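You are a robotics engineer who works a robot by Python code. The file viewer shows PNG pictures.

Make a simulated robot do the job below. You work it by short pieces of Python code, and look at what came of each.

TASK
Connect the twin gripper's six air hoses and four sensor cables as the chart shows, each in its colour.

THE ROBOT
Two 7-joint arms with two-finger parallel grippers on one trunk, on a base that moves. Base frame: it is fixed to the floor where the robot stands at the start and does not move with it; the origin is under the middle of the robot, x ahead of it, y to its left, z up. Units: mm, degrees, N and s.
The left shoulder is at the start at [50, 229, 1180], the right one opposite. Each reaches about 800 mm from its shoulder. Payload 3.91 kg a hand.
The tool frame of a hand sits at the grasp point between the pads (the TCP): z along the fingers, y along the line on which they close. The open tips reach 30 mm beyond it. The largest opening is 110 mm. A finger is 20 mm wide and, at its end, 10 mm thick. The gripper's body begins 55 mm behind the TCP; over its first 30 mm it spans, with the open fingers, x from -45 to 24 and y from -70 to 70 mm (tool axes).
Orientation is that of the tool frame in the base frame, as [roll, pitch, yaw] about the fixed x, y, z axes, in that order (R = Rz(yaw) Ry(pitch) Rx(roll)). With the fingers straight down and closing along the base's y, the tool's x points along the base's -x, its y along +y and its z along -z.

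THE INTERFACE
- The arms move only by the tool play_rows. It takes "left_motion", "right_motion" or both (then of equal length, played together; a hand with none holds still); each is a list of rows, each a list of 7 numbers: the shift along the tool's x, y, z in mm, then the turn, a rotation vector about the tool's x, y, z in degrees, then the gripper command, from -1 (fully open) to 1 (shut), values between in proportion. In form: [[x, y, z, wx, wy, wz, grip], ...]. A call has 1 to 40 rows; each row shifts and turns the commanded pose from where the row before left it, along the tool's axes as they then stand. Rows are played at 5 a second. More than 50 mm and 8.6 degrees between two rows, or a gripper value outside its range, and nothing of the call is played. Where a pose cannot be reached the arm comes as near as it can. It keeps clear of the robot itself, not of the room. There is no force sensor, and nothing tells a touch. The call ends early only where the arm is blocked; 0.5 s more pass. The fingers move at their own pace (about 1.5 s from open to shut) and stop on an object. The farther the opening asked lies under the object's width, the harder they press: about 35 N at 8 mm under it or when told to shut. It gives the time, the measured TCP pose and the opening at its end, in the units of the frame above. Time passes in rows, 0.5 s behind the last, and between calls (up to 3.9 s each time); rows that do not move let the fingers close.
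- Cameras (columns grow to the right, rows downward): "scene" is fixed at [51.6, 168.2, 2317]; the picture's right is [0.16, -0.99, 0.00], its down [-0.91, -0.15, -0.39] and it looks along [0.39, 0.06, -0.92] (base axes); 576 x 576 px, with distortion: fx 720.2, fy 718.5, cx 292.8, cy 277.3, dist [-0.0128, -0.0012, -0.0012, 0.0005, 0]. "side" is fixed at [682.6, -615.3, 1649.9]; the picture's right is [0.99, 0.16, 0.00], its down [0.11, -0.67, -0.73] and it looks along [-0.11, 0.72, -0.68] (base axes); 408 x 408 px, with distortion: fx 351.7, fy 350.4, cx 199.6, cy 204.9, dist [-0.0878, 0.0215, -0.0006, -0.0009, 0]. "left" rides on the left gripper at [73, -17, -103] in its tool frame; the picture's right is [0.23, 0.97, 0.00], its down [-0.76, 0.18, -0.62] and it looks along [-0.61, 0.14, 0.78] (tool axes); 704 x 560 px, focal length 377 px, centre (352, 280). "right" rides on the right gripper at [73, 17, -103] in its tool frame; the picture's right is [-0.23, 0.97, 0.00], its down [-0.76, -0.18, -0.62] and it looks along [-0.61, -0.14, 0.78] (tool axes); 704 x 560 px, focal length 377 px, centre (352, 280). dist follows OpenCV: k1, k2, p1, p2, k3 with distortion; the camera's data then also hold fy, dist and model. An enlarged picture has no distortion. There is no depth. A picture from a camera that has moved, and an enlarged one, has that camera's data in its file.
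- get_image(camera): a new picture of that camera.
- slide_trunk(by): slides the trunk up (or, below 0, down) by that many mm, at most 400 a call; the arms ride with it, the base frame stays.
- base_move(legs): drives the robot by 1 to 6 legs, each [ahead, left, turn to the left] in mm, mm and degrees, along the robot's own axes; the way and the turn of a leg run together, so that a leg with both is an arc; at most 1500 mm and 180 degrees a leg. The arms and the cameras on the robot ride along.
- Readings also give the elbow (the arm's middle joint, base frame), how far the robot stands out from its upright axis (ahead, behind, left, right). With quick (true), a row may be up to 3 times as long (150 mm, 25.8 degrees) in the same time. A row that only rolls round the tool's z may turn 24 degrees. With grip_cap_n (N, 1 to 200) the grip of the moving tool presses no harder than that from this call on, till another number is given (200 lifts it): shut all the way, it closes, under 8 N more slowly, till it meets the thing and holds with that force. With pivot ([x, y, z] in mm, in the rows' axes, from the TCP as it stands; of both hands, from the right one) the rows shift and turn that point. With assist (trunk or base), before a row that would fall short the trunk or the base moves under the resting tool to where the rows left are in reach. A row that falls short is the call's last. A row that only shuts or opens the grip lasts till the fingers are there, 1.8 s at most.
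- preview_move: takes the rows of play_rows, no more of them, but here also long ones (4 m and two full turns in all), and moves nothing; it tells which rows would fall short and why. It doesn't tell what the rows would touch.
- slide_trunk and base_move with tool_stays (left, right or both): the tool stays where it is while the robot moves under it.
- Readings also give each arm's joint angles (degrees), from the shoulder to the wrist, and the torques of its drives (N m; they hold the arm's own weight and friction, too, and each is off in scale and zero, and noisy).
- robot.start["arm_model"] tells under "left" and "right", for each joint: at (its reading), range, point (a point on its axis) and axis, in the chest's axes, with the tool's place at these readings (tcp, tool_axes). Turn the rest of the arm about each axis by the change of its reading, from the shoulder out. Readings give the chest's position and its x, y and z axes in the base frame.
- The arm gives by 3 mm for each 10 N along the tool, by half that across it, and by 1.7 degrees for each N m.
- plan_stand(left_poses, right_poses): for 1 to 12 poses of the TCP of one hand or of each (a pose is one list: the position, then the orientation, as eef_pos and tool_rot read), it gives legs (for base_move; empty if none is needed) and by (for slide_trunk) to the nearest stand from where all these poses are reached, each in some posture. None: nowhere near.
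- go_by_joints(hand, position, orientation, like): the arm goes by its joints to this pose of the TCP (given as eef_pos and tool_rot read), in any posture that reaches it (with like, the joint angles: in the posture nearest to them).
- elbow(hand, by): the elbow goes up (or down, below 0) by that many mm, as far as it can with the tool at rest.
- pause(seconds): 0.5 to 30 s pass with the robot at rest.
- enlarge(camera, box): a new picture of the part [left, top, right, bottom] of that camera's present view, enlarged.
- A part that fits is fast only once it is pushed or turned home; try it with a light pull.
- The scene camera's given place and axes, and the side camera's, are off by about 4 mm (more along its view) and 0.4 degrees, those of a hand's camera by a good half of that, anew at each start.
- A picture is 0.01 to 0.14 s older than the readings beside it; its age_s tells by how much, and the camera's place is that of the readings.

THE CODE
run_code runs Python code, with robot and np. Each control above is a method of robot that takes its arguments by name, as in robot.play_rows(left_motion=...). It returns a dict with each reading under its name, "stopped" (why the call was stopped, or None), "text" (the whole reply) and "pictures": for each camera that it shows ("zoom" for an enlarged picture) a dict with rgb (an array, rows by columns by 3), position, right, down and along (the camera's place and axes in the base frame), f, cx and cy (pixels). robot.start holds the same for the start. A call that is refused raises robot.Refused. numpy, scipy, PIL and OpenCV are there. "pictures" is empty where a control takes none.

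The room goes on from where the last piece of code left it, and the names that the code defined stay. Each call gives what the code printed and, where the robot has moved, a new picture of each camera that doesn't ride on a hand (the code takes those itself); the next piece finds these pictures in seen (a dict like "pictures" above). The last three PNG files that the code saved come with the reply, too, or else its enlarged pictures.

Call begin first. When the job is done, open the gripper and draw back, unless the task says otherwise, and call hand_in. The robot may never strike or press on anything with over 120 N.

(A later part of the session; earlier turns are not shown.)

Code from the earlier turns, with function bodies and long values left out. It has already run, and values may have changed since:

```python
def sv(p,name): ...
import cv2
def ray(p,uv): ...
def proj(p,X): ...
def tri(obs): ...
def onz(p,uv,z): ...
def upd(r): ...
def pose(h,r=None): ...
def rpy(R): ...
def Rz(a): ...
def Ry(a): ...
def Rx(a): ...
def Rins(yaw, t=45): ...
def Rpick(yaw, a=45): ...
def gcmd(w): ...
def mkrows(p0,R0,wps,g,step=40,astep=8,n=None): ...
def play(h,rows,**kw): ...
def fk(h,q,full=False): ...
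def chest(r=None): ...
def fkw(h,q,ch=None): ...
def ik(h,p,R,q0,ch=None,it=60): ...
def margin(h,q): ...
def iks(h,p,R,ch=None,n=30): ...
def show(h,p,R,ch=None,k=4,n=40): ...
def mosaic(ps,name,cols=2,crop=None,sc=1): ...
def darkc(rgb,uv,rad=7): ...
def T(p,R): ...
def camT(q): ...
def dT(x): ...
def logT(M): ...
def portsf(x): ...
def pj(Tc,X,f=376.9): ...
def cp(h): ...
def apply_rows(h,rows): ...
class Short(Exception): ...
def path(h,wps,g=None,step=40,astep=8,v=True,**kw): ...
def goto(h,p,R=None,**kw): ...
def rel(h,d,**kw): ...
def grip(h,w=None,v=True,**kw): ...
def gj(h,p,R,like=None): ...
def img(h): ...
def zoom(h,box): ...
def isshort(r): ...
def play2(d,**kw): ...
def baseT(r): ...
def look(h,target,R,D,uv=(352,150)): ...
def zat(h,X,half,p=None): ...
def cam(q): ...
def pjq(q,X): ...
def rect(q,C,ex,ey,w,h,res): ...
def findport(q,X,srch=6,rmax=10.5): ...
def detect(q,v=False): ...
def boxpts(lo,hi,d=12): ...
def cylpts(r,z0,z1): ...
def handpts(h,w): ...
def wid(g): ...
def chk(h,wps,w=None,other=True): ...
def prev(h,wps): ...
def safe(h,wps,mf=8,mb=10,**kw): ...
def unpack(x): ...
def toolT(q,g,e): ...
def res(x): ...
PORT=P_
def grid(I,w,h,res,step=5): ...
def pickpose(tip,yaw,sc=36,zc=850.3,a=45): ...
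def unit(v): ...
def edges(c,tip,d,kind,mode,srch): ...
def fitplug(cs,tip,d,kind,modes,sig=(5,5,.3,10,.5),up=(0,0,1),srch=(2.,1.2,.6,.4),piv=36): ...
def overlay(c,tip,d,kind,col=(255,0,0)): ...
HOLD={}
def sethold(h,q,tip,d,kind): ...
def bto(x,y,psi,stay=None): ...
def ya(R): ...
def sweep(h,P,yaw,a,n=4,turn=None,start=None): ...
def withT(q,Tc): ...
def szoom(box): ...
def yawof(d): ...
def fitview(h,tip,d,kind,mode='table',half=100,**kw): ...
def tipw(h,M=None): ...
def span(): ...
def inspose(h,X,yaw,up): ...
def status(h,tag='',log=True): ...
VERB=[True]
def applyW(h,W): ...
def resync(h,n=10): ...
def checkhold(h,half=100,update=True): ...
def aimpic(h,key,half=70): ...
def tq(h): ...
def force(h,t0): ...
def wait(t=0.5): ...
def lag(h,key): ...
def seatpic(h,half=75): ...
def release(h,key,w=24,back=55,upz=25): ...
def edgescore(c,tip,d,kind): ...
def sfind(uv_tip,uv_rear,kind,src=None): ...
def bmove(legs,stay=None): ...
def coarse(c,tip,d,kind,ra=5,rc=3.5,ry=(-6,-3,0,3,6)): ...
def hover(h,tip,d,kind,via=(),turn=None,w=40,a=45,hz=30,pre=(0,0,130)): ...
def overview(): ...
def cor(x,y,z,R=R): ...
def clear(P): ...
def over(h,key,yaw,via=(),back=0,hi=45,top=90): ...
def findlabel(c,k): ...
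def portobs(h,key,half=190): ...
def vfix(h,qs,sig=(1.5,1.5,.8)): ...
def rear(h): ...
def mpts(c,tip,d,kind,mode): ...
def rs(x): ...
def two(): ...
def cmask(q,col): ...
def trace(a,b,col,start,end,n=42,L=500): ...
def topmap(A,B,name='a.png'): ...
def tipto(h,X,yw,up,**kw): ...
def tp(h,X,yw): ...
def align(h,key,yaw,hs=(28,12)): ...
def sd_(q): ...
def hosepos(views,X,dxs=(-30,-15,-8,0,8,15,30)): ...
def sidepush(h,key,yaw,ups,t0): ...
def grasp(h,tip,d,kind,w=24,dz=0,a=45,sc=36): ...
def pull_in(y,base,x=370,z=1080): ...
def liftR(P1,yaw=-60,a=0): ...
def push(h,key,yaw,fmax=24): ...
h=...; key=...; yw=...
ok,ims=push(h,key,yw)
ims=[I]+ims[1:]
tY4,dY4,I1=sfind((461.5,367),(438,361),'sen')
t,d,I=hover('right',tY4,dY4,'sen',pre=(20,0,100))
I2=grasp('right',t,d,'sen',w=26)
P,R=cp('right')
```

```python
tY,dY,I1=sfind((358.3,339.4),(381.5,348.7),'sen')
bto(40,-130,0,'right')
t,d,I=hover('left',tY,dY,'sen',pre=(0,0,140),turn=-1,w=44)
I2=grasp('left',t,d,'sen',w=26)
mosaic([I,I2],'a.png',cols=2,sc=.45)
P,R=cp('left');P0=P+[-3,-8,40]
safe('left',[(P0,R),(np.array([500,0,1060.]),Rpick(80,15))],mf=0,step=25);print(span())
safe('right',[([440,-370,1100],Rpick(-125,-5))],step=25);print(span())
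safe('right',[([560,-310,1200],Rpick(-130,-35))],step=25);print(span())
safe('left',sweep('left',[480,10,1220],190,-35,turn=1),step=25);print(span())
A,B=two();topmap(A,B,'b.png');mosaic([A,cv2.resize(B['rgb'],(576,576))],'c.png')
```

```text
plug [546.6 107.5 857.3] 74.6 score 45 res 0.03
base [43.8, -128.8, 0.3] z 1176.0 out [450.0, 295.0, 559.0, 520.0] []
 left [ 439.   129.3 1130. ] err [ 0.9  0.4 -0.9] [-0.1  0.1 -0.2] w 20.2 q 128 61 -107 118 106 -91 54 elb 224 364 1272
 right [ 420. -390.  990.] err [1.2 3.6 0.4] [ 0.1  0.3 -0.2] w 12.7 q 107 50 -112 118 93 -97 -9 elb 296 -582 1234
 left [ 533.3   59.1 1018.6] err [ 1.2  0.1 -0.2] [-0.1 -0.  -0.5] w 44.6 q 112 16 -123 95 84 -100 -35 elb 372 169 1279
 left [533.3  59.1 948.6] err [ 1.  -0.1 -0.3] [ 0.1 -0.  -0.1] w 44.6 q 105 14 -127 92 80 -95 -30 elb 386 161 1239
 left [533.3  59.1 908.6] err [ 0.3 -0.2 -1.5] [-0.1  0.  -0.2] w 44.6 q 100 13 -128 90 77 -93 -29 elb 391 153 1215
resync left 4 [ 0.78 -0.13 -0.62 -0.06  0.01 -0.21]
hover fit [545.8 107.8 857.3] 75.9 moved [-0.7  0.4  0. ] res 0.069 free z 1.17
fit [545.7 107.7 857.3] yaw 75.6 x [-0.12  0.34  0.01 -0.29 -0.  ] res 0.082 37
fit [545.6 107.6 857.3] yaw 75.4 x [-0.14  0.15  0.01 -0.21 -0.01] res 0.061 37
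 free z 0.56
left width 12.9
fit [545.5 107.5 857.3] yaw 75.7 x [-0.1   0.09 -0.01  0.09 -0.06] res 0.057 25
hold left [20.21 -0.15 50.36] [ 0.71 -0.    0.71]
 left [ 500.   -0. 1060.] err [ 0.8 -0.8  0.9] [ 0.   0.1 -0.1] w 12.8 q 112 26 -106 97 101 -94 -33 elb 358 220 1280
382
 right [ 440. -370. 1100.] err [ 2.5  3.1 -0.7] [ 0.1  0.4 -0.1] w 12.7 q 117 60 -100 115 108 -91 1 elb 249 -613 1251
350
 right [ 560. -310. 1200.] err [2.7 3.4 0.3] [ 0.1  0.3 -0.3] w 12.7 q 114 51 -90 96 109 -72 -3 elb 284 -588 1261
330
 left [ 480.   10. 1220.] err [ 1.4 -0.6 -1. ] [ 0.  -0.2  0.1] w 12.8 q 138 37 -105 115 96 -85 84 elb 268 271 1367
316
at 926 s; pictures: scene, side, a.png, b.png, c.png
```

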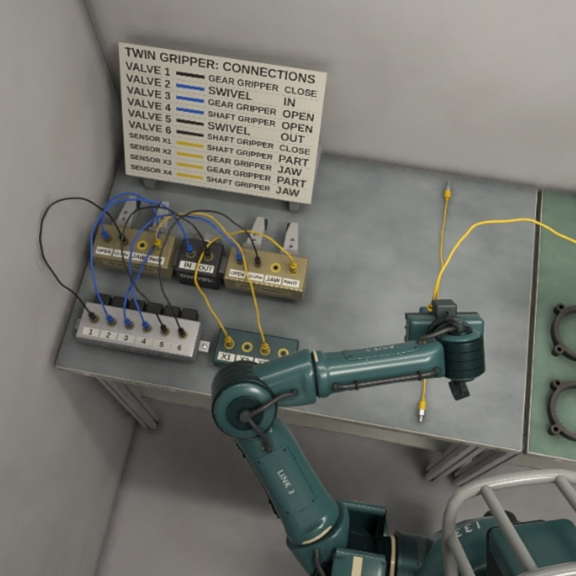

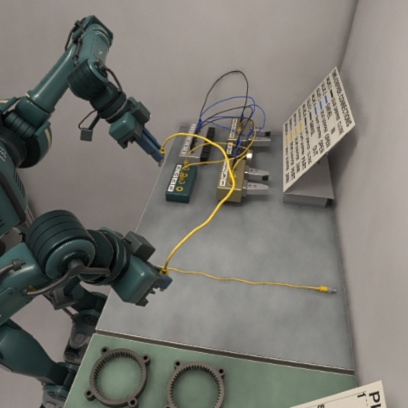

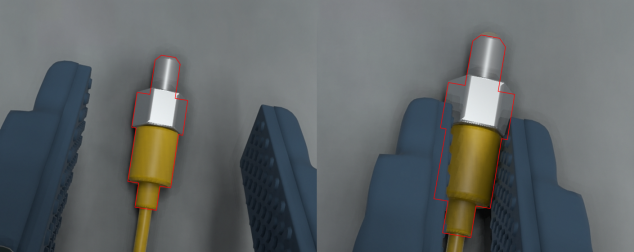

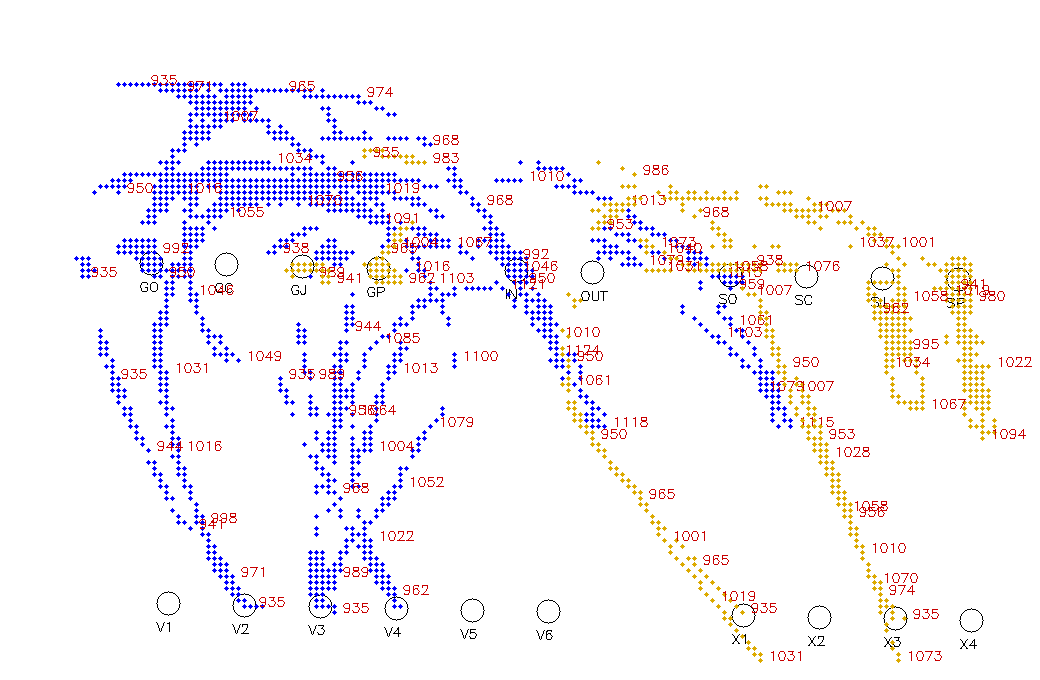

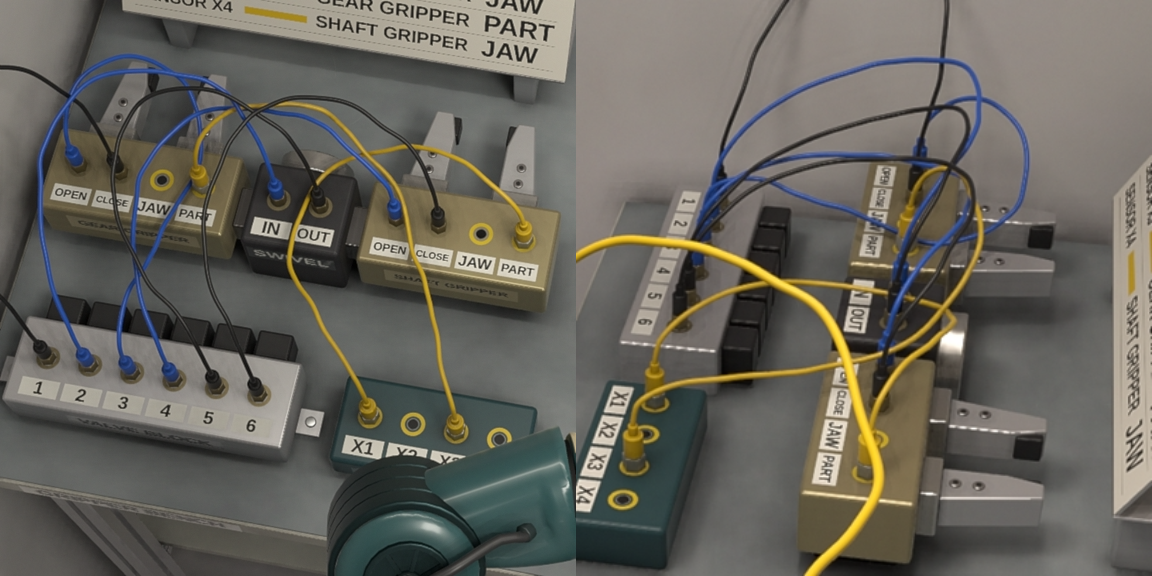

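```python
bto(80,105,28)
safe('right',[([640,270,1180],Rins(55,40))],step=25);print(span())
h='left';key='GJ';yw=25;X=PORT[key]
safe(h,[tp(h,[612,555,1120],yw)],step=25);safe(h,[tp(h,[615,558,1040],yw)],step=15);safe(h,[tp(h,[618,560,968],yw)],step=10,mf=3,mb=3);resync(h);print(span())
i1=img(h)
safe(h,[tp(h,X+[-8,-6,28],yw)],step=8,mf=3,mb=3)
i2=img(h);mosaic([i1,i2],'a.png',crop=(0,0,704,360));print(chk(h,[inspose(h,X,yw,-14)],22))
```

```text
base [78.3, 105.1, 27.8] z 1176.3 out [556.0, 295.0, 464.0, 521.0] []
 left [ 404.8  432.8 1220. ] err [0.8 1.6 1.2] [ 0.1 -0.  -0. ] w 12.8 q 138 37 -105 115 96 -85 84 elb 96 566 1366
 right [ 624.4  186.7 1200. ] err [ 0.6  4.  -1.4] [ 0.1  0.3 -0.3] w 12.9 q 114 51 -90 95 109 -72 -2 elb 506 -185 1262
 right [ 640.  270. 1180.] err [ 2.   4.4 -0.7] [ 0.1  0.5 -0. ] w 12.9 q 114 38 -96 94 89 -63 32 elb 524 -117 1278
282
 left [ 592.7  546.1 1169.9] err [1.5 1.4 0.1] [ 0.1  0.2 -0.1] w 12.8 q 117 28 -109 78 80 -59 53 elb 184 566 1300
 left [ 595.7  549.1 1089.9] err [2.1 2.2 0.3] [ 0.  -0.1 -0.1] w 12.8 q 111 29 -114 82 71 -52 61 elb 191 576 1270
 left [ 598.7  551.1 1017.9] err [1.2 0.8 0.5] [ 0.1 -0.  -0.1] w 12.8 q 104 28 -117 81 63 -47 68 elb 204 579 1236
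resync left 4 [ 1.35  1.44  0.45  0.04  0.02 -0.09]
318
 left [ 629.4  578.6 1008.4] err [ 1.6  1.4 -0.1] [ 0.  -0.1 -0.1] w 12.8 q 100 24 -115 68 68 -43 58 elb 221 562 1217
((-1.7, 'plug GP'), (33.5, 'plug V4'), 198)
at 939 s; pictures: scene, side, a.png
```

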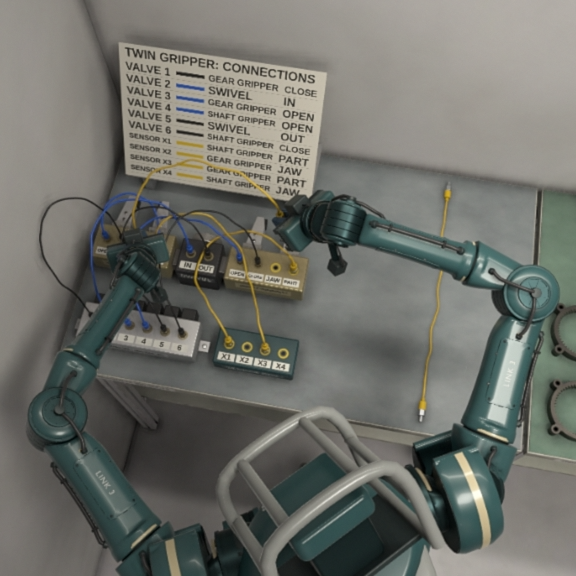

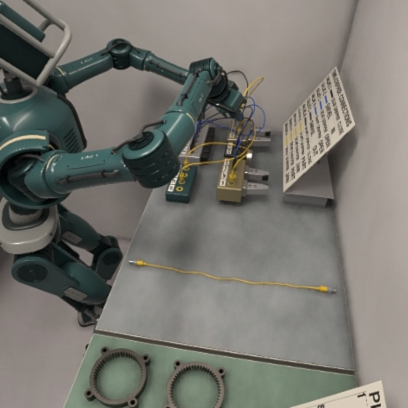

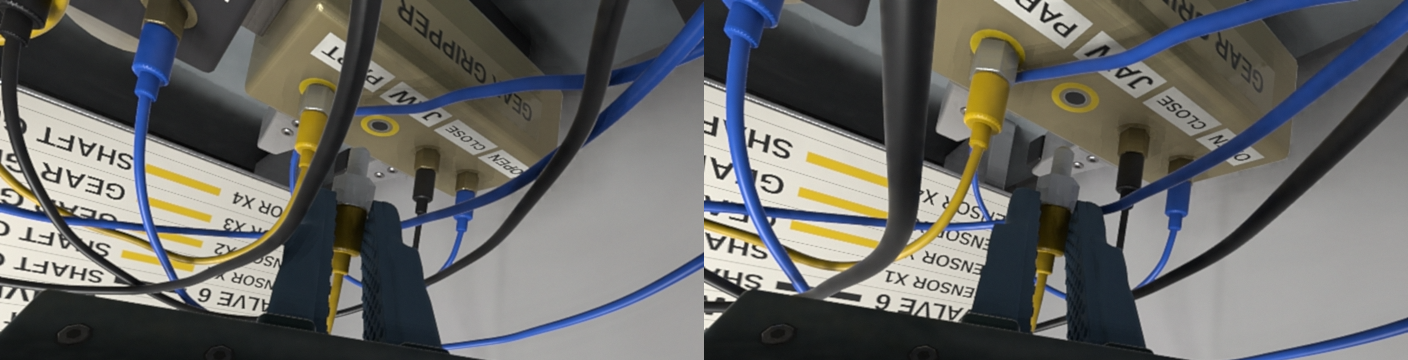

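```python
yw=12
safe(h,[tp(h,X+[-3,-1,28],yw)],step=8,astep=3,mf=3,mb=3);print(chk(h,[inspose(h,X,yw,-14)],20))
q2,I=align(h,key,yw,(24,12))
mosaic([q2,I],'a.png',sc=.7)
```

```text
left [ 632.9  588.2 1008.4] err [-0.8 -0.2  2. ] [0.1 0.1 0.2] w 12.8 q 98 27 -112 65 81 -36 33 elb 209 576 1207
((2.3, 'plug GP'), (24.4, 'plug V4'), 225)
hold check free [ 2.01 -0.67 -5.28  0.16  3.13] 0.014 tied [ 0.1  -0.14 -0.   -0.05  0.03] 0.083
vfix ['GJ', 'GJ'] [0.21 0.86 0.55] sd [1.41 0.46 0.86] cost 0.3
vfix ['GJ LGP'] [ 0.12 -0.51  0.58] sd [0.33 0.1  0.21] cost 0.5
at 944 s; pictures: scene, side, a.png
```

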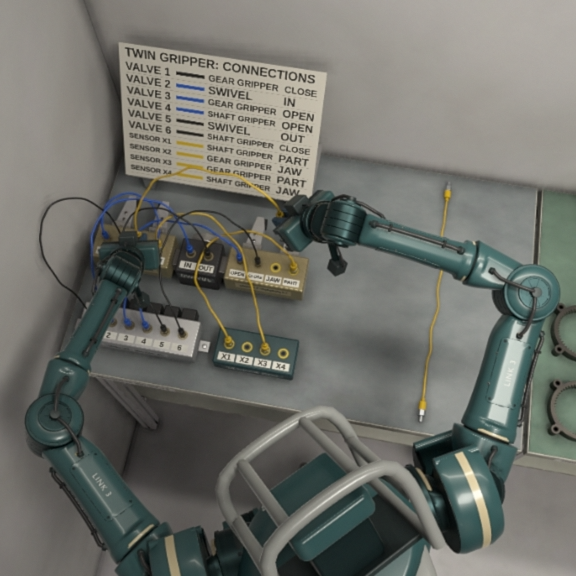

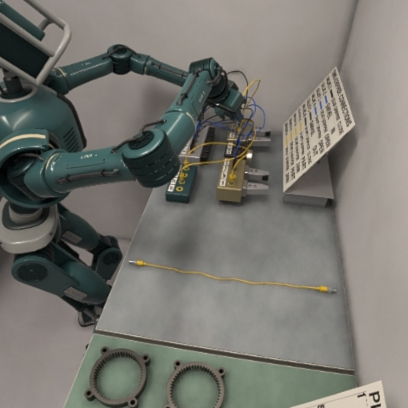

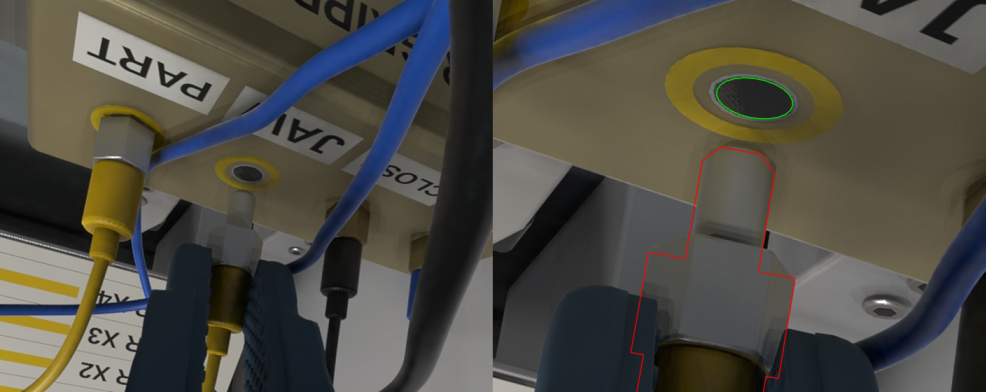

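```python
ok,ims=push(h,key,yw)
ims=ims[1:]
if ok:
    Hs=dict(HOLD[h])
    release(h,key,w=19,back=30,upz=38);ims.append(zat(h,PORT[key]+[0,0,20],130,cam(img(h)))['rgb'])
    HOLD[h]=Hs;w=[tp(h,[618,565,975],20),tp(h,[612,555,1040],25),tp(h,[600,550,1130],25)];HOLD.pop(h)
    safe(h,w,step=12,mf=3,mb=3);ims.append(img(h))
mosaic(ims,'a.png',cols=3,sc=.5);overview()
```

```text
-3 d3.4 F0,-1,1 | -8 d6.2 F-0,-2,3 | -13 d8.8 F-3,-2,8 | -17 d10.5 F-3,-2,12 | -20 d10.7 F-4,-1,14 | -23 d14.6 F-4,-3,14 | -26 d14.7 F-6,-2,18
pull -9.5 d 13.9 F -7.3
-24 d13.6 F14
 left [ 606.6  582.9 1002.9] err [ 0.2  0.5 -2.6] [0.1 0.2 0.1] w 18.6 q 100 31 -116 74 76 -34 41 elb 186 587 1220
 left [ 580.7  541.1 1179.9] err [ 0.1  0.7 -1.5] [ 0.  -0.1  0.2] w 18.6 q 119 30 -110 82 80 -59 56 elb 172 570 1309
at 962 s; pictures: scene, side, a.png, b.png
```

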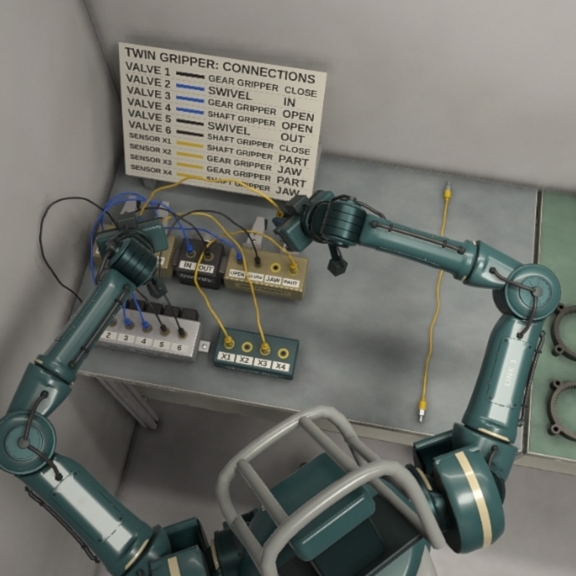

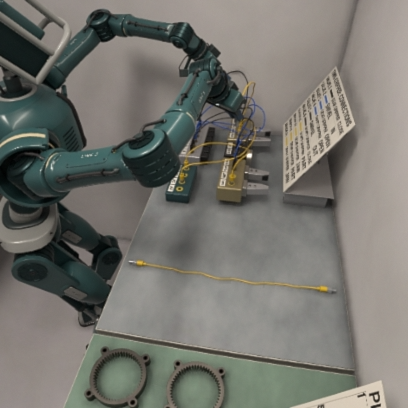

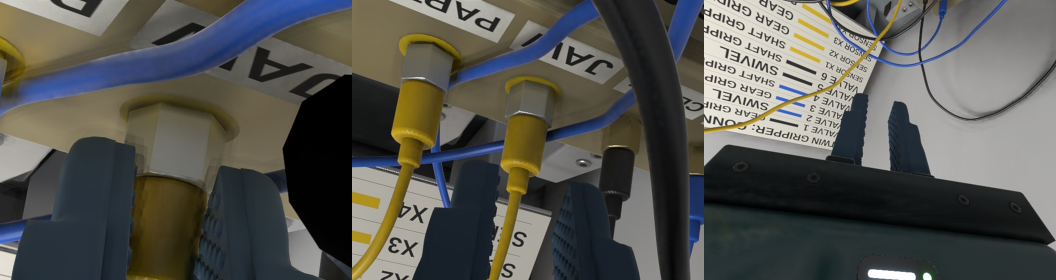

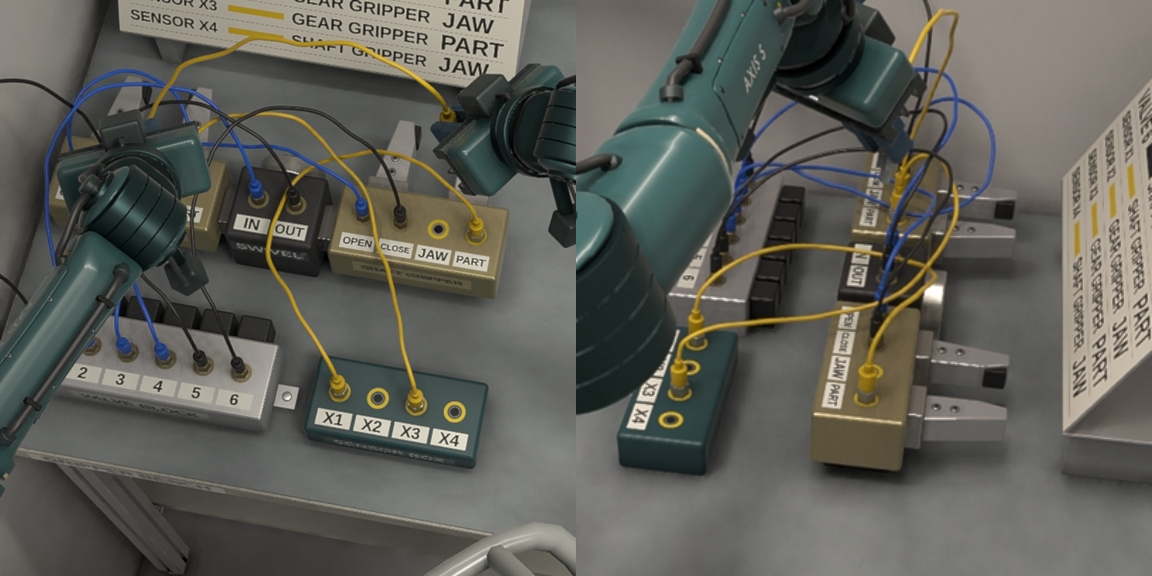

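```python
safe('left',[([440,520,1180],Rins(28,30)),([290,540,1140],Rins(30,10))],step=25)
safe('right',[([560,300,1150],Rins(35,45))],step=25)
h='right';key='X2';yw=10
over(h,key,yw,back=0,hi=45,top=120)
q2,I=align(h,key,yw)
mosaic([q2,I],'a.png',sc=.5)
```

```text
left [ 290.  540. 1140.] err [ 1.   0.8 -0.4] [0.2 0.  0.1] w 18.6 q 134 66 -111 119 106 -93 54 elb -13 628 1270
 right [ 560.  300. 1150.] err [ 0.8  4.  -0.1] [ 0.1  0.2 -0.4] w 12.6 q 119 27 -103 109 70 -71 81 elb 512 -68 1312
 right [ 460.6  331.2 1060.9] err [ 0.   4.6 -0.7] [-0.2  0.2 -0. ] w 12.6 q 112 1 -106 106 70 -93 122 elb 481 75 1293
 right [460.6 331.2 985.9] err [-0.4  4.9 -0.7] [-0.1  0.1 -0.5] w 12.6 q 105 -2 -114 105 62 -90 129 elb 481 90 1249
resync right 5 [ 0.12  4.65 -0.34  0.01  0.25 -0.2 ]
seat clearance ((0.8, 'plug X3'), (55.6, 'plug X3'), 115)
hold check free [ 0.66  0.38 -1.2   0.13  1.21] 0.015 tied [0.27 0.37 0.01 0.01 0.07] 0.047
vfix ['LX3', 'LX1 LX2 LX3'] [-0.44  0.2   0.34] sd [0.25 0.07 0.21] cost 2.5
vfix ['LX1 LX2 LX3'] [ 0.07  0.21 -0.6 ] sd [0.24 0.07 0.19] cost 1.7
at 974 s; pictures: scene, side, a.png
```

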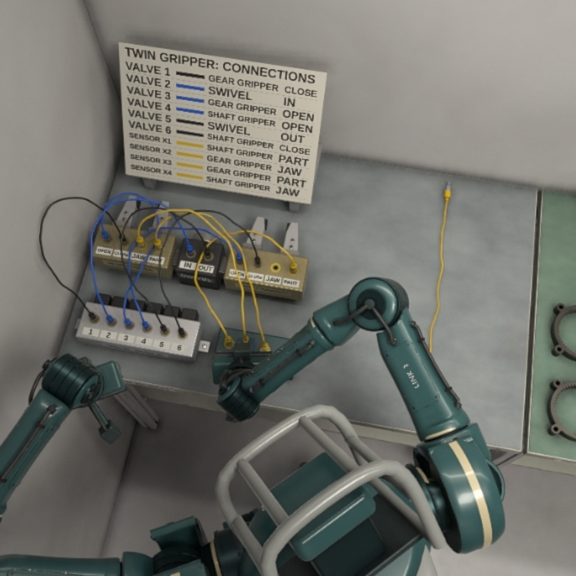

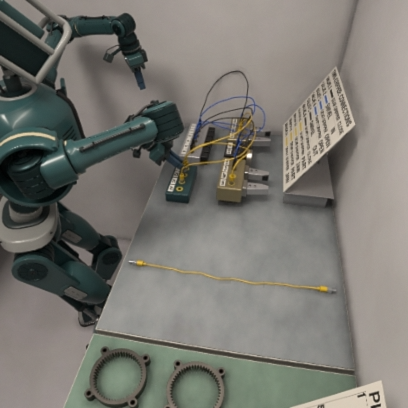

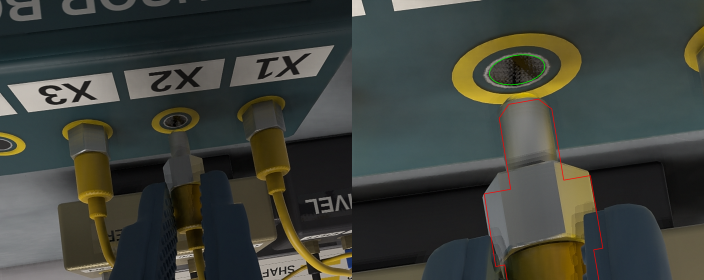

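```python
ok,ims=push(h,key,yw)
ims=ims[1:]
if ok:
    release(h,key,w=19,back=38,upz=40);ims.append(zat(h,PORT[key]+[0,0,20],130,cam(img(h)))['rgb'])
    P,R=cp(h);safe(h,[(P+[0,0,70],R),([480,230,1100],Rins(35,25)),([560,100,1130],Rins(50,20)),([570,-30,1130],Rins(50,25))],step=25,mf=3,mb=3)
mosaic(ims,'a.png',cols=2,sc=.5);overview()
```

```text
-3 d3 F0,1,2 | -8 d6.2 F1,0,4 | -13 d7.5 F-1,1,10 | -17 d11.7 F-1,1,11 | -20 d14.2 F-1,1,13 | -23 d14.5 F-2,-1,20
pull -12.5 d 13.9 F -4.0
-21 d13.9 F13
 right [423.1 324.8 965.4] err [-0.5 -0.9  1. ] [0.1 0.4 0.2] w 18.6 q 103 -5 -114 109 61 -93 136 elb 475 108 1238
 right [ 570.  -30. 1130.] err [-0.9 -0.8  0. ] [-0.1 -0.1  0.2] w 18.6 q 115 90 -89 126 99 -87 15 elb 387 -337 1188
at 990 s; pictures: scene, side, a.png, b.png
```

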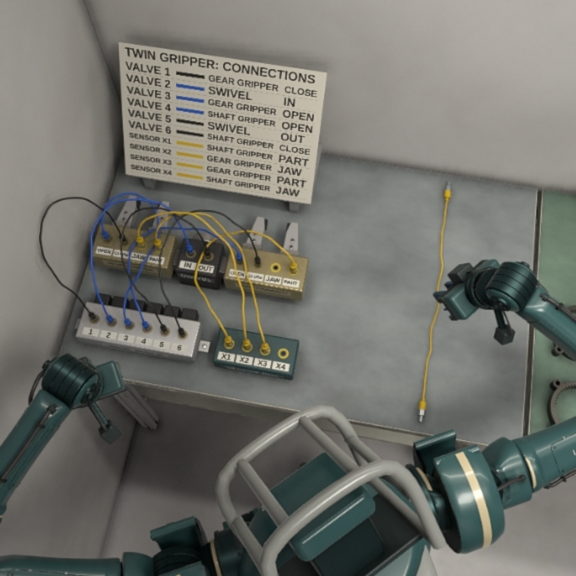

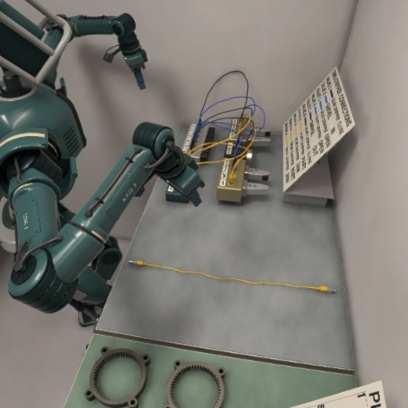

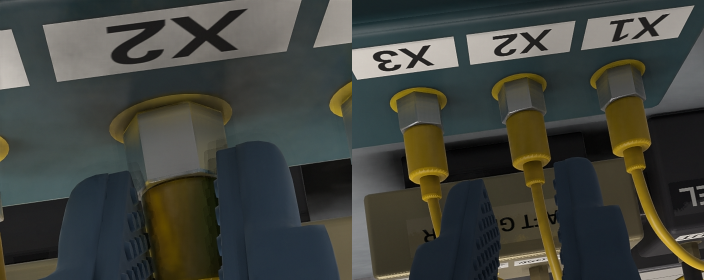

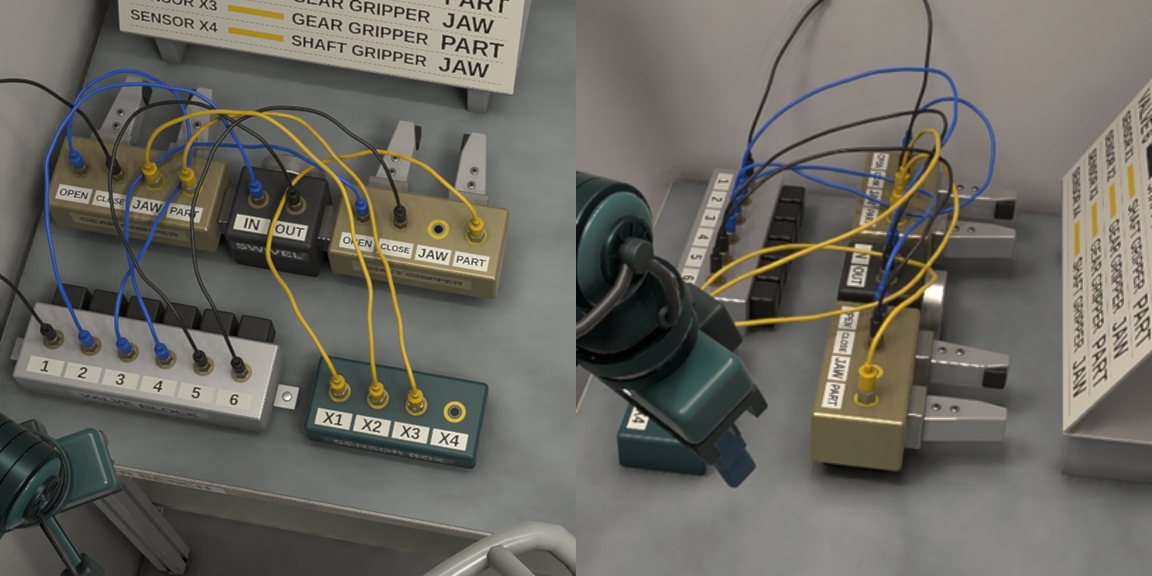

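```python
tY,dY,I1=sfind((421,423),(424,400),'sen')
bto(50,-20,0)
t,d,I=hover('left',tY,dY,'sen',w=44)
I2=grasp('left',t,d,'sen',w=26)
mosaic([I,I2],'a.png',sc=.4)
pull_in(0,(80,-10,30))
sv({'rgb':cv2.resize(szoom([360,160,516,316])['rgb'],(390,390))},'b.png')
```

```text
plug [390.  -37.4 857.3] 178.6 score 44 res 0.04
base [48.1, -22.0, 0.4] z 1179.4 out [422.0, 295.0, 572.0, 601.0] []
 left [ 436.9  268.8 1140. ] err [-1.8 -2.3 -0.2] [ 0.1 -0.1  0.1] w 18.6 q 135 66 -113 120 106 -92 53 elb 205 486 1277
 right [ 420.6 -366.1 1130. ] err [-1.1 -1.9 -0.2] [-0.2  0.1  0. ] w 18.6 q 115 90 -89 126 99 -87 16 elb 120 -559 1190
 left [ 440.1  -38.6 1008.6] err [ 0.6 -2.2 -1.5] [0.1 0.2 0. ] w 43.7 q 97 1 -110 63 143 -101 56 elb 408 197 1212
 left [440.1 -38.6 948.6] err [ 1.1 -2.3 -0.2] [ 0.1 -0.   0.1] w 43.7 q 91 -1 -113 60 140 -97 53 elb 411 185 1177
 left [440.1 -38.6 908.6] err [ 0.3 -1.2 -2.1] [ 0.1  0.2 -0.1] w 43.7 q 86 -2 -114 56 137 -96 50 elb 406 181 1154
resync left 4 [ 0.3  -1.8  -1.02  0.1   0.03  0.12]
hover fit [390.6 -38.4 857.3] 178.4 moved [ 0.7 -1.1  0. ] res 0.067 free z 1.16
fit [391.1 -37.6 857.3] yaw 178.1 x [-0.47 -0.63  0.01 -0.33 -0.03] res 0.098 37
fit [391.2 -38.9 857.3] yaw 178.8 x [-0.08  0.8  -0.    0.72 -0.02] res 0.042 37
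 free z -0.3
left width 12.8
fit [391.9 -37.8 857.3] yaw 178.2 x [-0.69  0.08 -0.01  0.1  -0.05] res 0.056 23
hold left [19.84 -0.15 49.98] [ 0.71 -0.    0.71]
 left [ 370.    0. 1080.] err [-1.   2.5 -0.7] [-0.3  0.2 -0.1] w 12.8 q 128 18 -109 117 122 -70 87 elb 339 285 1362
base [79.3, -6.5, 29.5] z 1181.0 out [395.0, 295.0, 295.0, 601.0] []
 left [ 370.    0. 1080.] err [-0.7  0.1 -0.2] [-0.2 -0.2 -0.2] w 12.8 q 124 -10 -97 99 122 -73 73 elb 267 276 1347
 right [ 573.6 -129.7 1130. ] err [ 0.1 -2.3  0.3] [-0.3  0.1  0. ] w 18.6 q 115 90 -89 126 99 -87 16 elb 405 -444 1186
 left [ 360.   15. 1010.] err [-1.  -0.2 -0.4] [-0.2 -0.3 -0.1] w 12.8 q 109 -13 -104 90 128 -80 64 elb 298 275 1272
at 1010 s; pictures: scene, side, a.png, b.png
```

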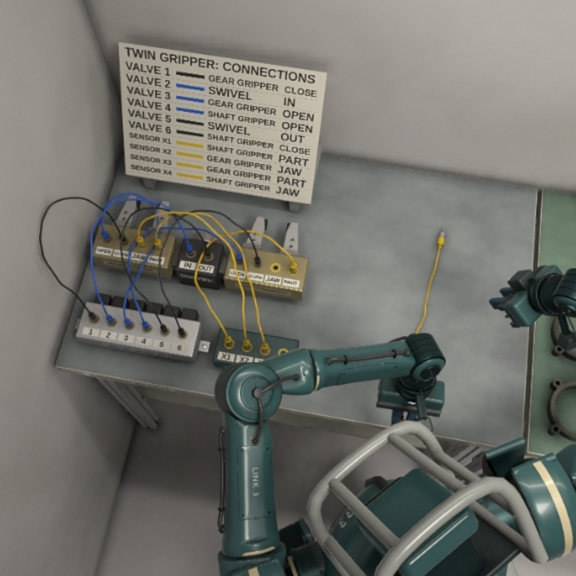

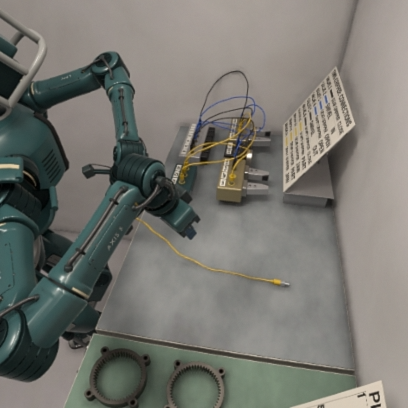

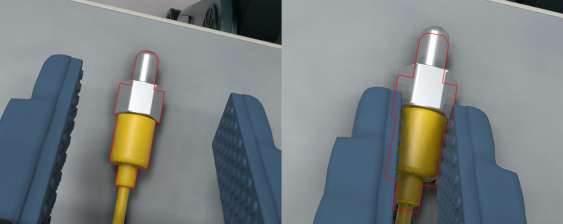

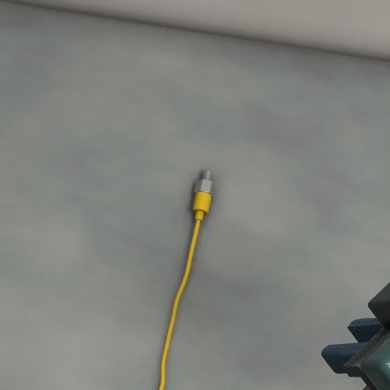

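```python
HOLD['left']['tip']=HOLD['left']['tip']+0.6*HOLD['left']['d']
tf,df,I0=sfind((443.2,227.5),(439.5,248),'sen')
t,d,I=hover('right',tf,df,'sen',pre=(-20,-30,130),w=44)
I2=grasp('right',t,d,'sen',w=26)
liftR([700,-40,1120])
safe('left',[([360,80,1120],Rins(0,0)),([400,180,1130],Rins(10,30))],step=25);print(span())
safe('right',sweep('right',[650,10,1130],-130,-40),step=25);print(span())
bto(70,35,30)
over('left','X4',5)
q2,I3=align('left','X4',5)
mosaic([I2,q2,I3],'a.png',cols=3,sc=.5)
```

```text
plug [840.4 -48.5 857.3] -5.5 score 41 res 0.07
 right [ 770.5  -73.6 1008.6] err [-0.7 -0.6  0.5] [-0.3  0.   0. ] w 44.0 q 100 60 -110 101 46 -71 -93 elb 512 -328 1204
 right [790.5 -43.6 948.6] err [-1.2 -2.2 -1.3] [-0.4  0.   0.1] w 44.0 q 93 52 -112 91 43 -65 -87 elb 530 -286 1186
 right [790.5 -43.6 908.6] err [-0.9 -1.  -1.2] [-0.4  0.   0.1] w 44.0 q 88 50 -113 88 39 -62 -84 elb 535 -275 1164
resync right 4 [-0.82 -1.72 -0.61 -0.28  0.07  0.08]
hover fit [839.5 -48.1 857.3] -6.2 moved [-0.9  0.3  0. ] res 0.098 free z 1.75
fit [839.7 -48.6 857.3] yaw -6.6 x [ 0.2  -0.21  0.02 -0.41 -0.03] res 0.104 37
fit [839.8 -48.7 857.3] yaw -6.3 x [ 0.1  -0.29  0.01  0.3  -0.02] res 0.053 37
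 free z 0.65
right width 12.8
fit [839.6 -48.9 857.3] yaw -6.8 x [-0.16 -0.18 -0.01 -0.23 -0.04] res 0.04 26
hold right [20.36  0.32 50.47] [0.71 0.   0.71]
 right [ 700.  -40. 1120.] err [ 0.5 -0.7  0.9] [-0.3 -0.2  0.1] w 12.7 q 107 50 -93 77 98 -103 -62 elb 530 -275 1242
span 343
 left [ 400.  180. 1130.] err [ 0.  -0.8 -1. ] [ 0.  -0.1 -0.1] w 12.8 q 134 22 -106 124 94 -64 83 elb 152 405 1379
343
 right [ 650.   10. 1130.] err [ 0.7 -0.7  1.1] [ 0.4 -0.  -0. ] w 12.7 q 104 69 -88 115 82 -66 29 elb 485 -364 1213
289
base [71.5, 38.7, 29.9] z 1179.8 out [536.0, 295.0, 388.0, 573.0] []
 left [ 391.3  225.3 1130. ] err [-2.6  0.4 -1.5] [-0.1 -0.1 -0.1] w 12.8 q 134 22 -106 124 94 -64 83 elb 138 452 1379
 right [ 642.    56.3 1130. ] err [-1.6  1.6  1.6] [0.4 0.  0.2] w 12.7 q 104 69 -88 115 83 -66 29 elb 481 -320 1215
 left [ 458.8  257.2 1030.4] err [-2.2  0.8 -0.7] [ 0.  -0.1 -0.4] w 12.8 q 118 20 -120 123 49 -54 98 elb 186 469 1310
 left [458.8 257.2 985.4] err [-2.   1.  -1.6] [ 0.1  0.1 -0.2] w 12.8 q 111 19 -123 122 40 -55 102 elb 201 472 1276
resync left 3 [-2.05  0.66 -1.12  0.04 -0.08 -0.19]
seat clearance ((7.5, 'plug X3'), (63.3, 'plug X3'), 213)
span 295
hold check free [ 1.02 -0.   -0.3  -0.18  0.27] 0.03 tied [ 0.92 -0.05  0.   -0.05  0.01] 0.037
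vfix ['LX3 X4 LX4', 'LX3 LX4'] [-0.75 -0.56 -0.35] sd [0.4  0.19 0.3 ] cost 2.8
vfix ['LX3 LX4'] [ 0.27 -0.36  0.63] sd [0.4  0.18 0.29] cost 0.5
at 1039 s; pictures: scene, side, a.png
```

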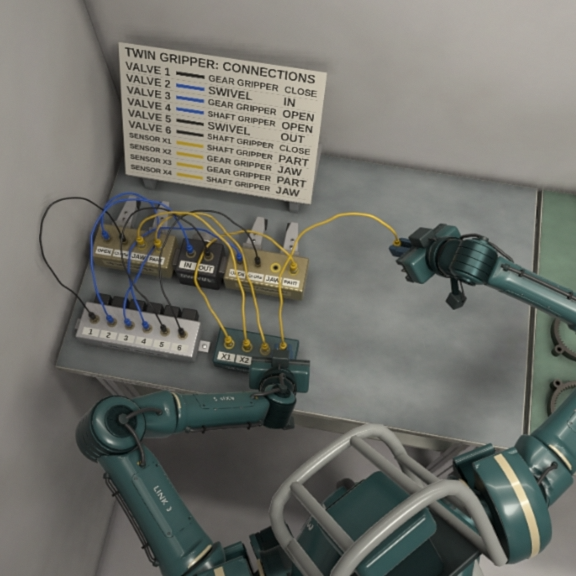

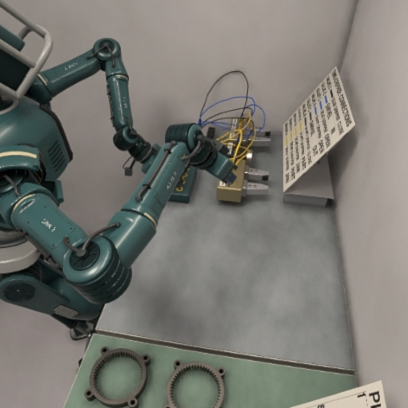

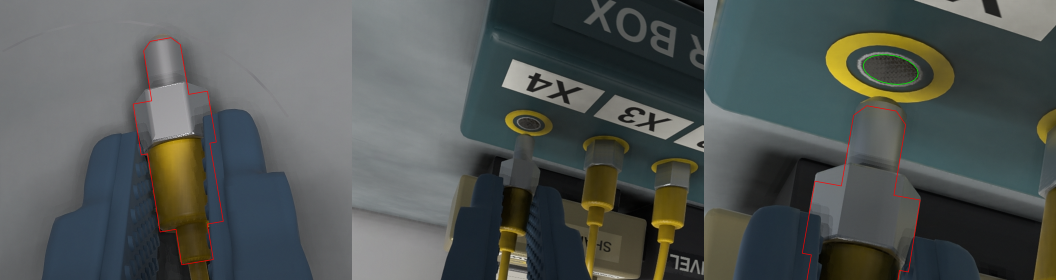

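```python
HOLD['left']['tip']=HOLD['left']['tip']+0.9*HOLD['left']['d']
ok,ims=push('left','X4',5)
ims=ims[1:]
if ok:
    release('left','X4',w=21,back=45,upz=30);ims.append(zat('left',PORT['X4']+[0,0,20],110,cam(img('left')))['rgb'])
    safe('left',[([390,280,1040],Rins(10,30)),([330,400,1120],Rins(20,15)),([280,480,1130],Rins(30,10))],step=25)
    h='right';key='SJ';yw=14;X=PORT[key]
    safe(h,[tp(h,[610,200,1090],30),tp(h,[600,275,1080],yw),tp(h,[605,285,1020],yw)],step=20)
    safe(h,[tp(h,[608,292,962],yw),tp(h,X+[-8,-2,26],yw)],step=10,mf=3,mb=3);resync(h)
    ims.append(img(h));print(chk(h,[inspose(h,X,yw,-14)],20))
mosaic(ims,'a.png',cols=3,sc=.55)
```

```text
-3 d2.5 F1,0,1 | -8 d7.3 F1,0,4 | -13 d8.4 F-2,1,10 | -17 d10.7 F-2,1,14 | -20 d14.8 F-2,1,13 | -23 d15.1 F-3,1,19
pull -11 d 14.4 F -6.4
-21 d14.9 F11
 left [413.9 253.2 955.8] err [-0.   0.2 -1.1] [0.1 0.3 0.3] w 20.6 q 106 20 -125 130 31 -63 109 elb 202 480 1250
 left [ 280.  480. 1130.] err [-1.2  0.2 -1.1] [-0.   0.1 -0.2] w 20.6 q 140 62 -122 117 108 -86 49 elb -40 543 1296
 right [ 584.4  279.7 1070.1] err [-2.7  1.2  2.5] [0.3 0.  0.4] w 12.7 q 99 16 -96 94 54 -89 95 elb 518 -47 1226
 right [ 622.3  296.3 1006.6] err [-2.   1.6  1.7] [0.3 0.  0.4] w 12.7 q 92 13 -100 83 48 -80 93 elb 519 -31 1192
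resync right 3 [-2.48  1.69  2.2   0.27  0.02  0.29]
((1.6, 'plug SP'), (27.1, 'plug X3'), 174)
at 1060 s; pictures: scene, side, a.png
```

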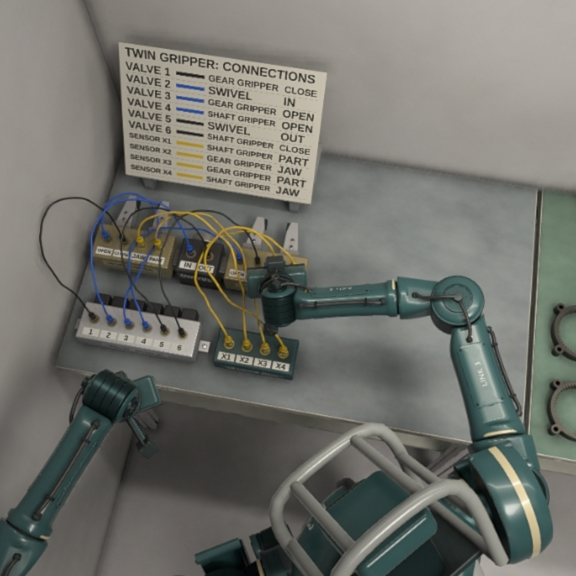

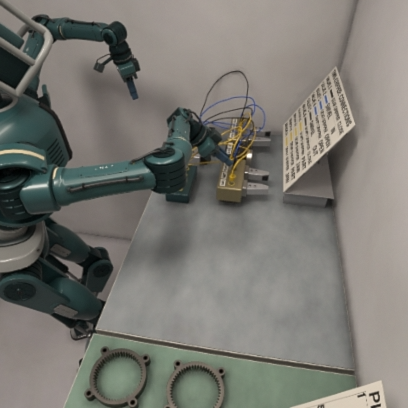

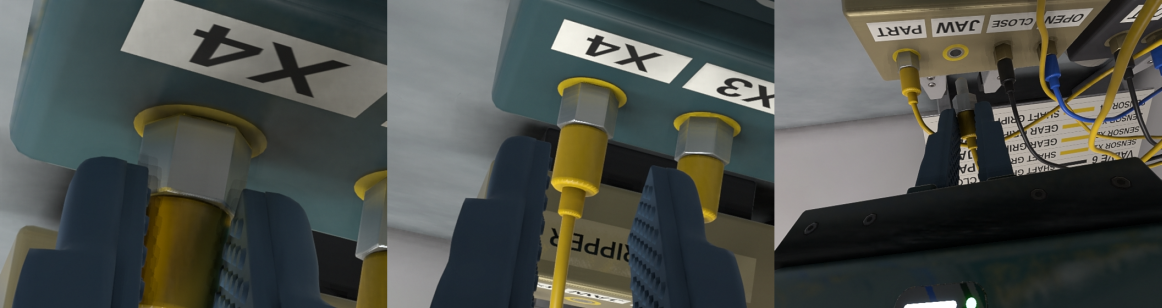

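```python
yw=10
goto(h,*tp(h,X+[-3,-1,26],yw),step=8,astep=3)
q2,I=align(h,key,yw,(24,12))
ok,ims=push(h,key,yw)
ims=[I]+ims[1:]
if ok:
    release(h,key,w=19,back=38,upz=38);ims.append(zat(h,PORT[key]+[0,0,20],130,cam(img(h)))['rgb'])
    P,R=cp(h);safe(h,[(P+[-5,-5,50],R),(P+[-10,-20,130],R)],step=15,mf=3,mb=3)
    safe(h,[([590,100,1140],Rins(45,25)),([570,-100,1130],Rins(50,25))])
mosaic(ims,'a.png',cols=3,sc=.45);overview()
```

```text
right [ 626.9  298.8 1006.6] err [ 0.3  0.  -0.3] [ 0.4  0.  -0.1] w 12.7 q 92 11 -100 80 48 -82 95 elb 515 -22 1185
hold check free [ 0.13  0.16 -0.08  0.74  0.88] 0.006 tied [0.19 0.49 0.01 0.15 0.09] 0.044
vfix ['SJ LSJ LSP', 'LSC SJ LSJ LSP'] [-0.26  0.37 -0.87] sd [0.23 0.05 0.15] cost 3.6
vfix ['LSC LSJ LSP'] [ 0.46 -0.57  0.59] sd [0.24 0.07 0.19] cost 3.0
-3 d2.4 F-0,1,2 | -8 d7.5 F0,2,4 | -13 d8.9 F-0,1,8 | -17 d9.2 F-1,-0,12 | -20 d14.1 F-1,0,11 | -23 d14.6 F-0,0,14 | -26 d15.4 F-1,-1,20
pull -11 d 13.7 F -4.5
-24 d14.3 F16
at 1076 s; pictures: scene, side, a.png, b.png
```

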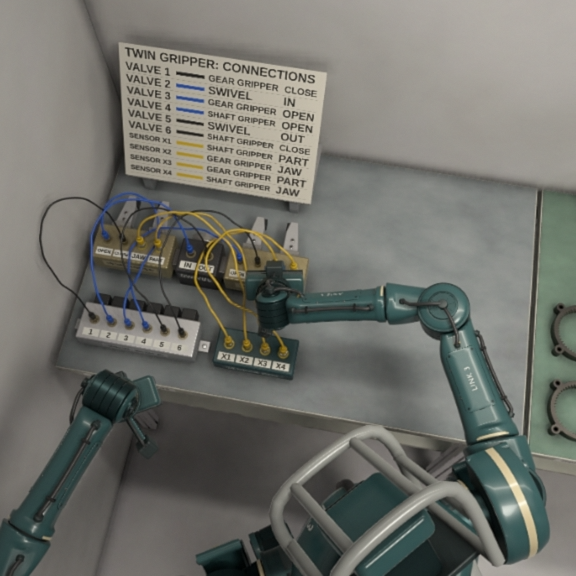

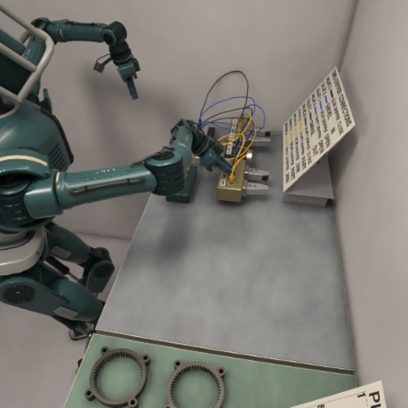

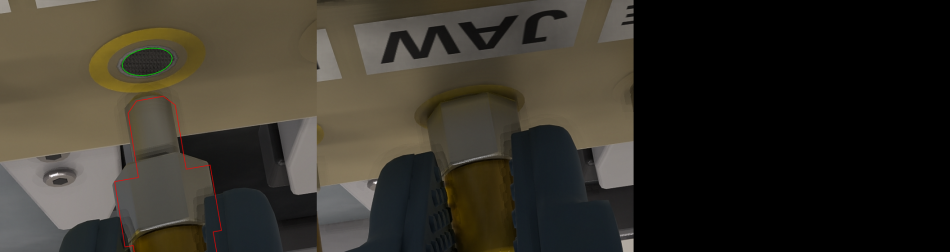

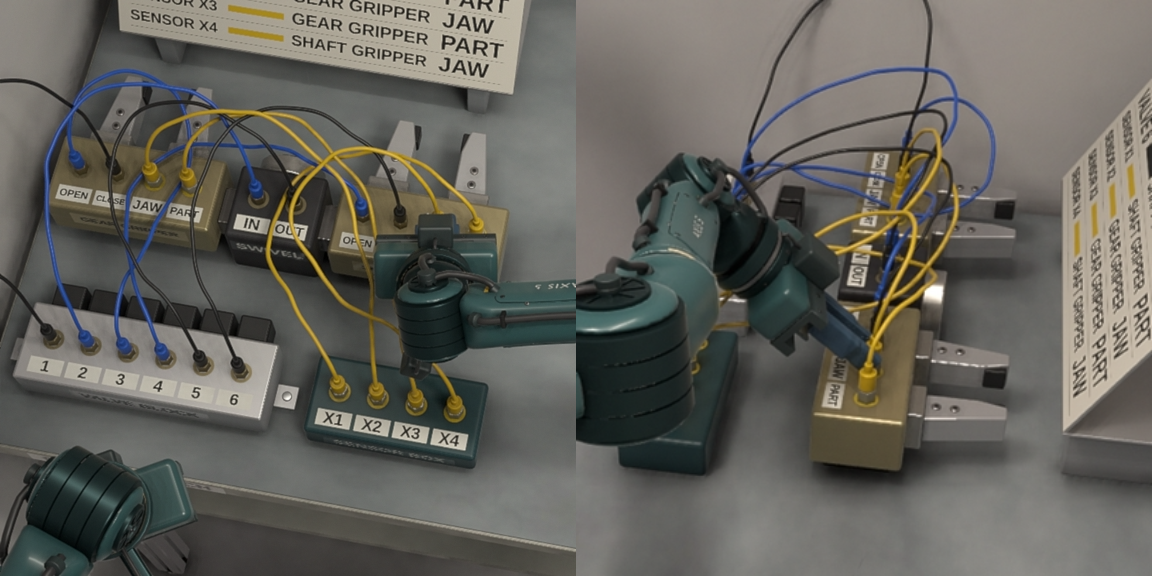

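```python
VERB[0]=False
goto(h,*inspose(h,X,yw,-14.5),step=3);wait();t0_=tq(h)
sidepush(h,key,yw,(-22,-25),t0_);a=seatpic(h)
sidepush(h,key,yw,(-15,-11),t0_);b=seatpic(h)
sidepush(h,key,yw,(-24,),t0_);goto(h,*inspose(h,X,yw,-15.5),step=3)
mosaic([a,b],'a.png',sc=.75)
```

```text
-22 d14.2 F11 | -25 d14.4 F15
-15 d14.1 F1 | -11 d13.7 F-7
-24 d14.4 F13
at 1082 s; pictures: scene, side, a.png
```

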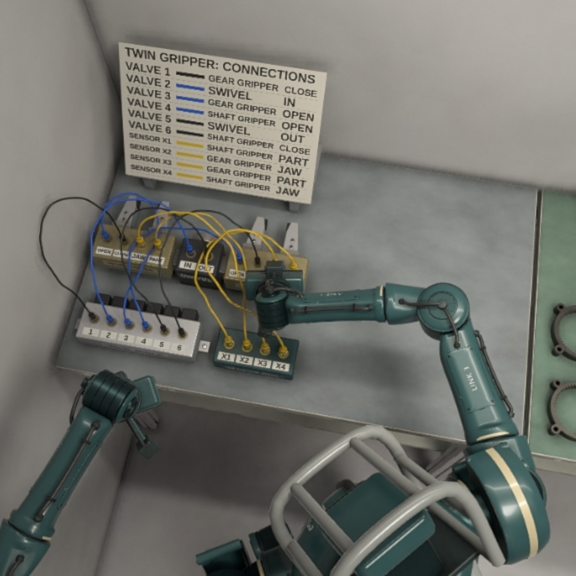

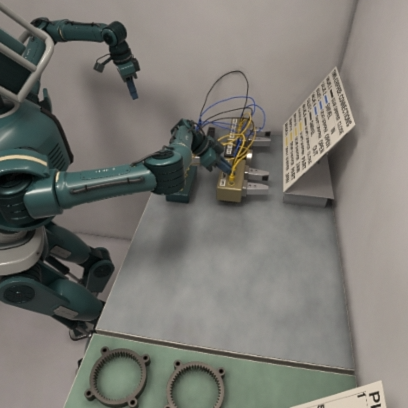

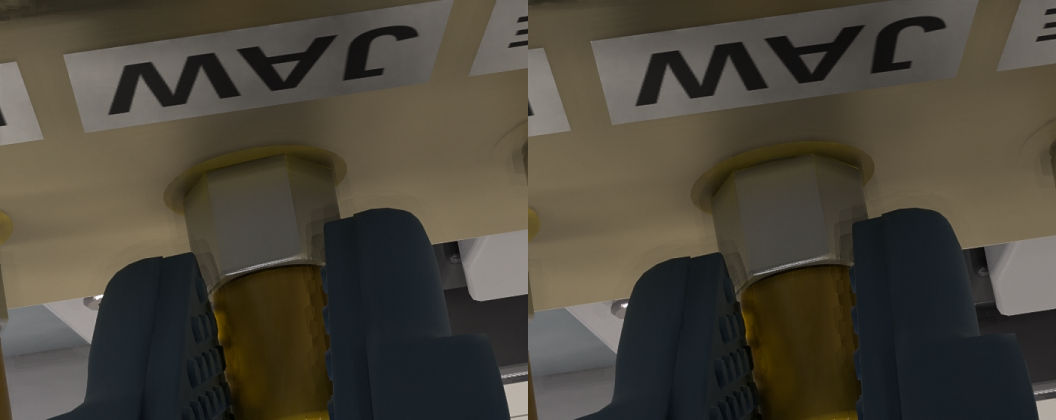

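```python
import inspect
print(h,key,cp('right'))
release(h,key,w=19,back=38,upz=38)
print(cp(h))
q=img(h)
from PIL import Image
Image.fromarray(q['rgb']).save('a.png')
```

```text
right SJ (array([629.94, 299.78, 965.1 ]), array([[-0.7 , -0.17,  0.7 ],
       [-0.13,  0.98,  0.12],
       [-0.71, -0.  , -0.71]]))
(array([ 592.49,  293.33, 1003.1 ]), array([[-0.7 , -0.17,  0.7 ],
       [-0.13,  0.98,  0.12],
       [-0.71, -0.  , -0.71]]))
at 1084 s; pictures: scene, side, a.png
```

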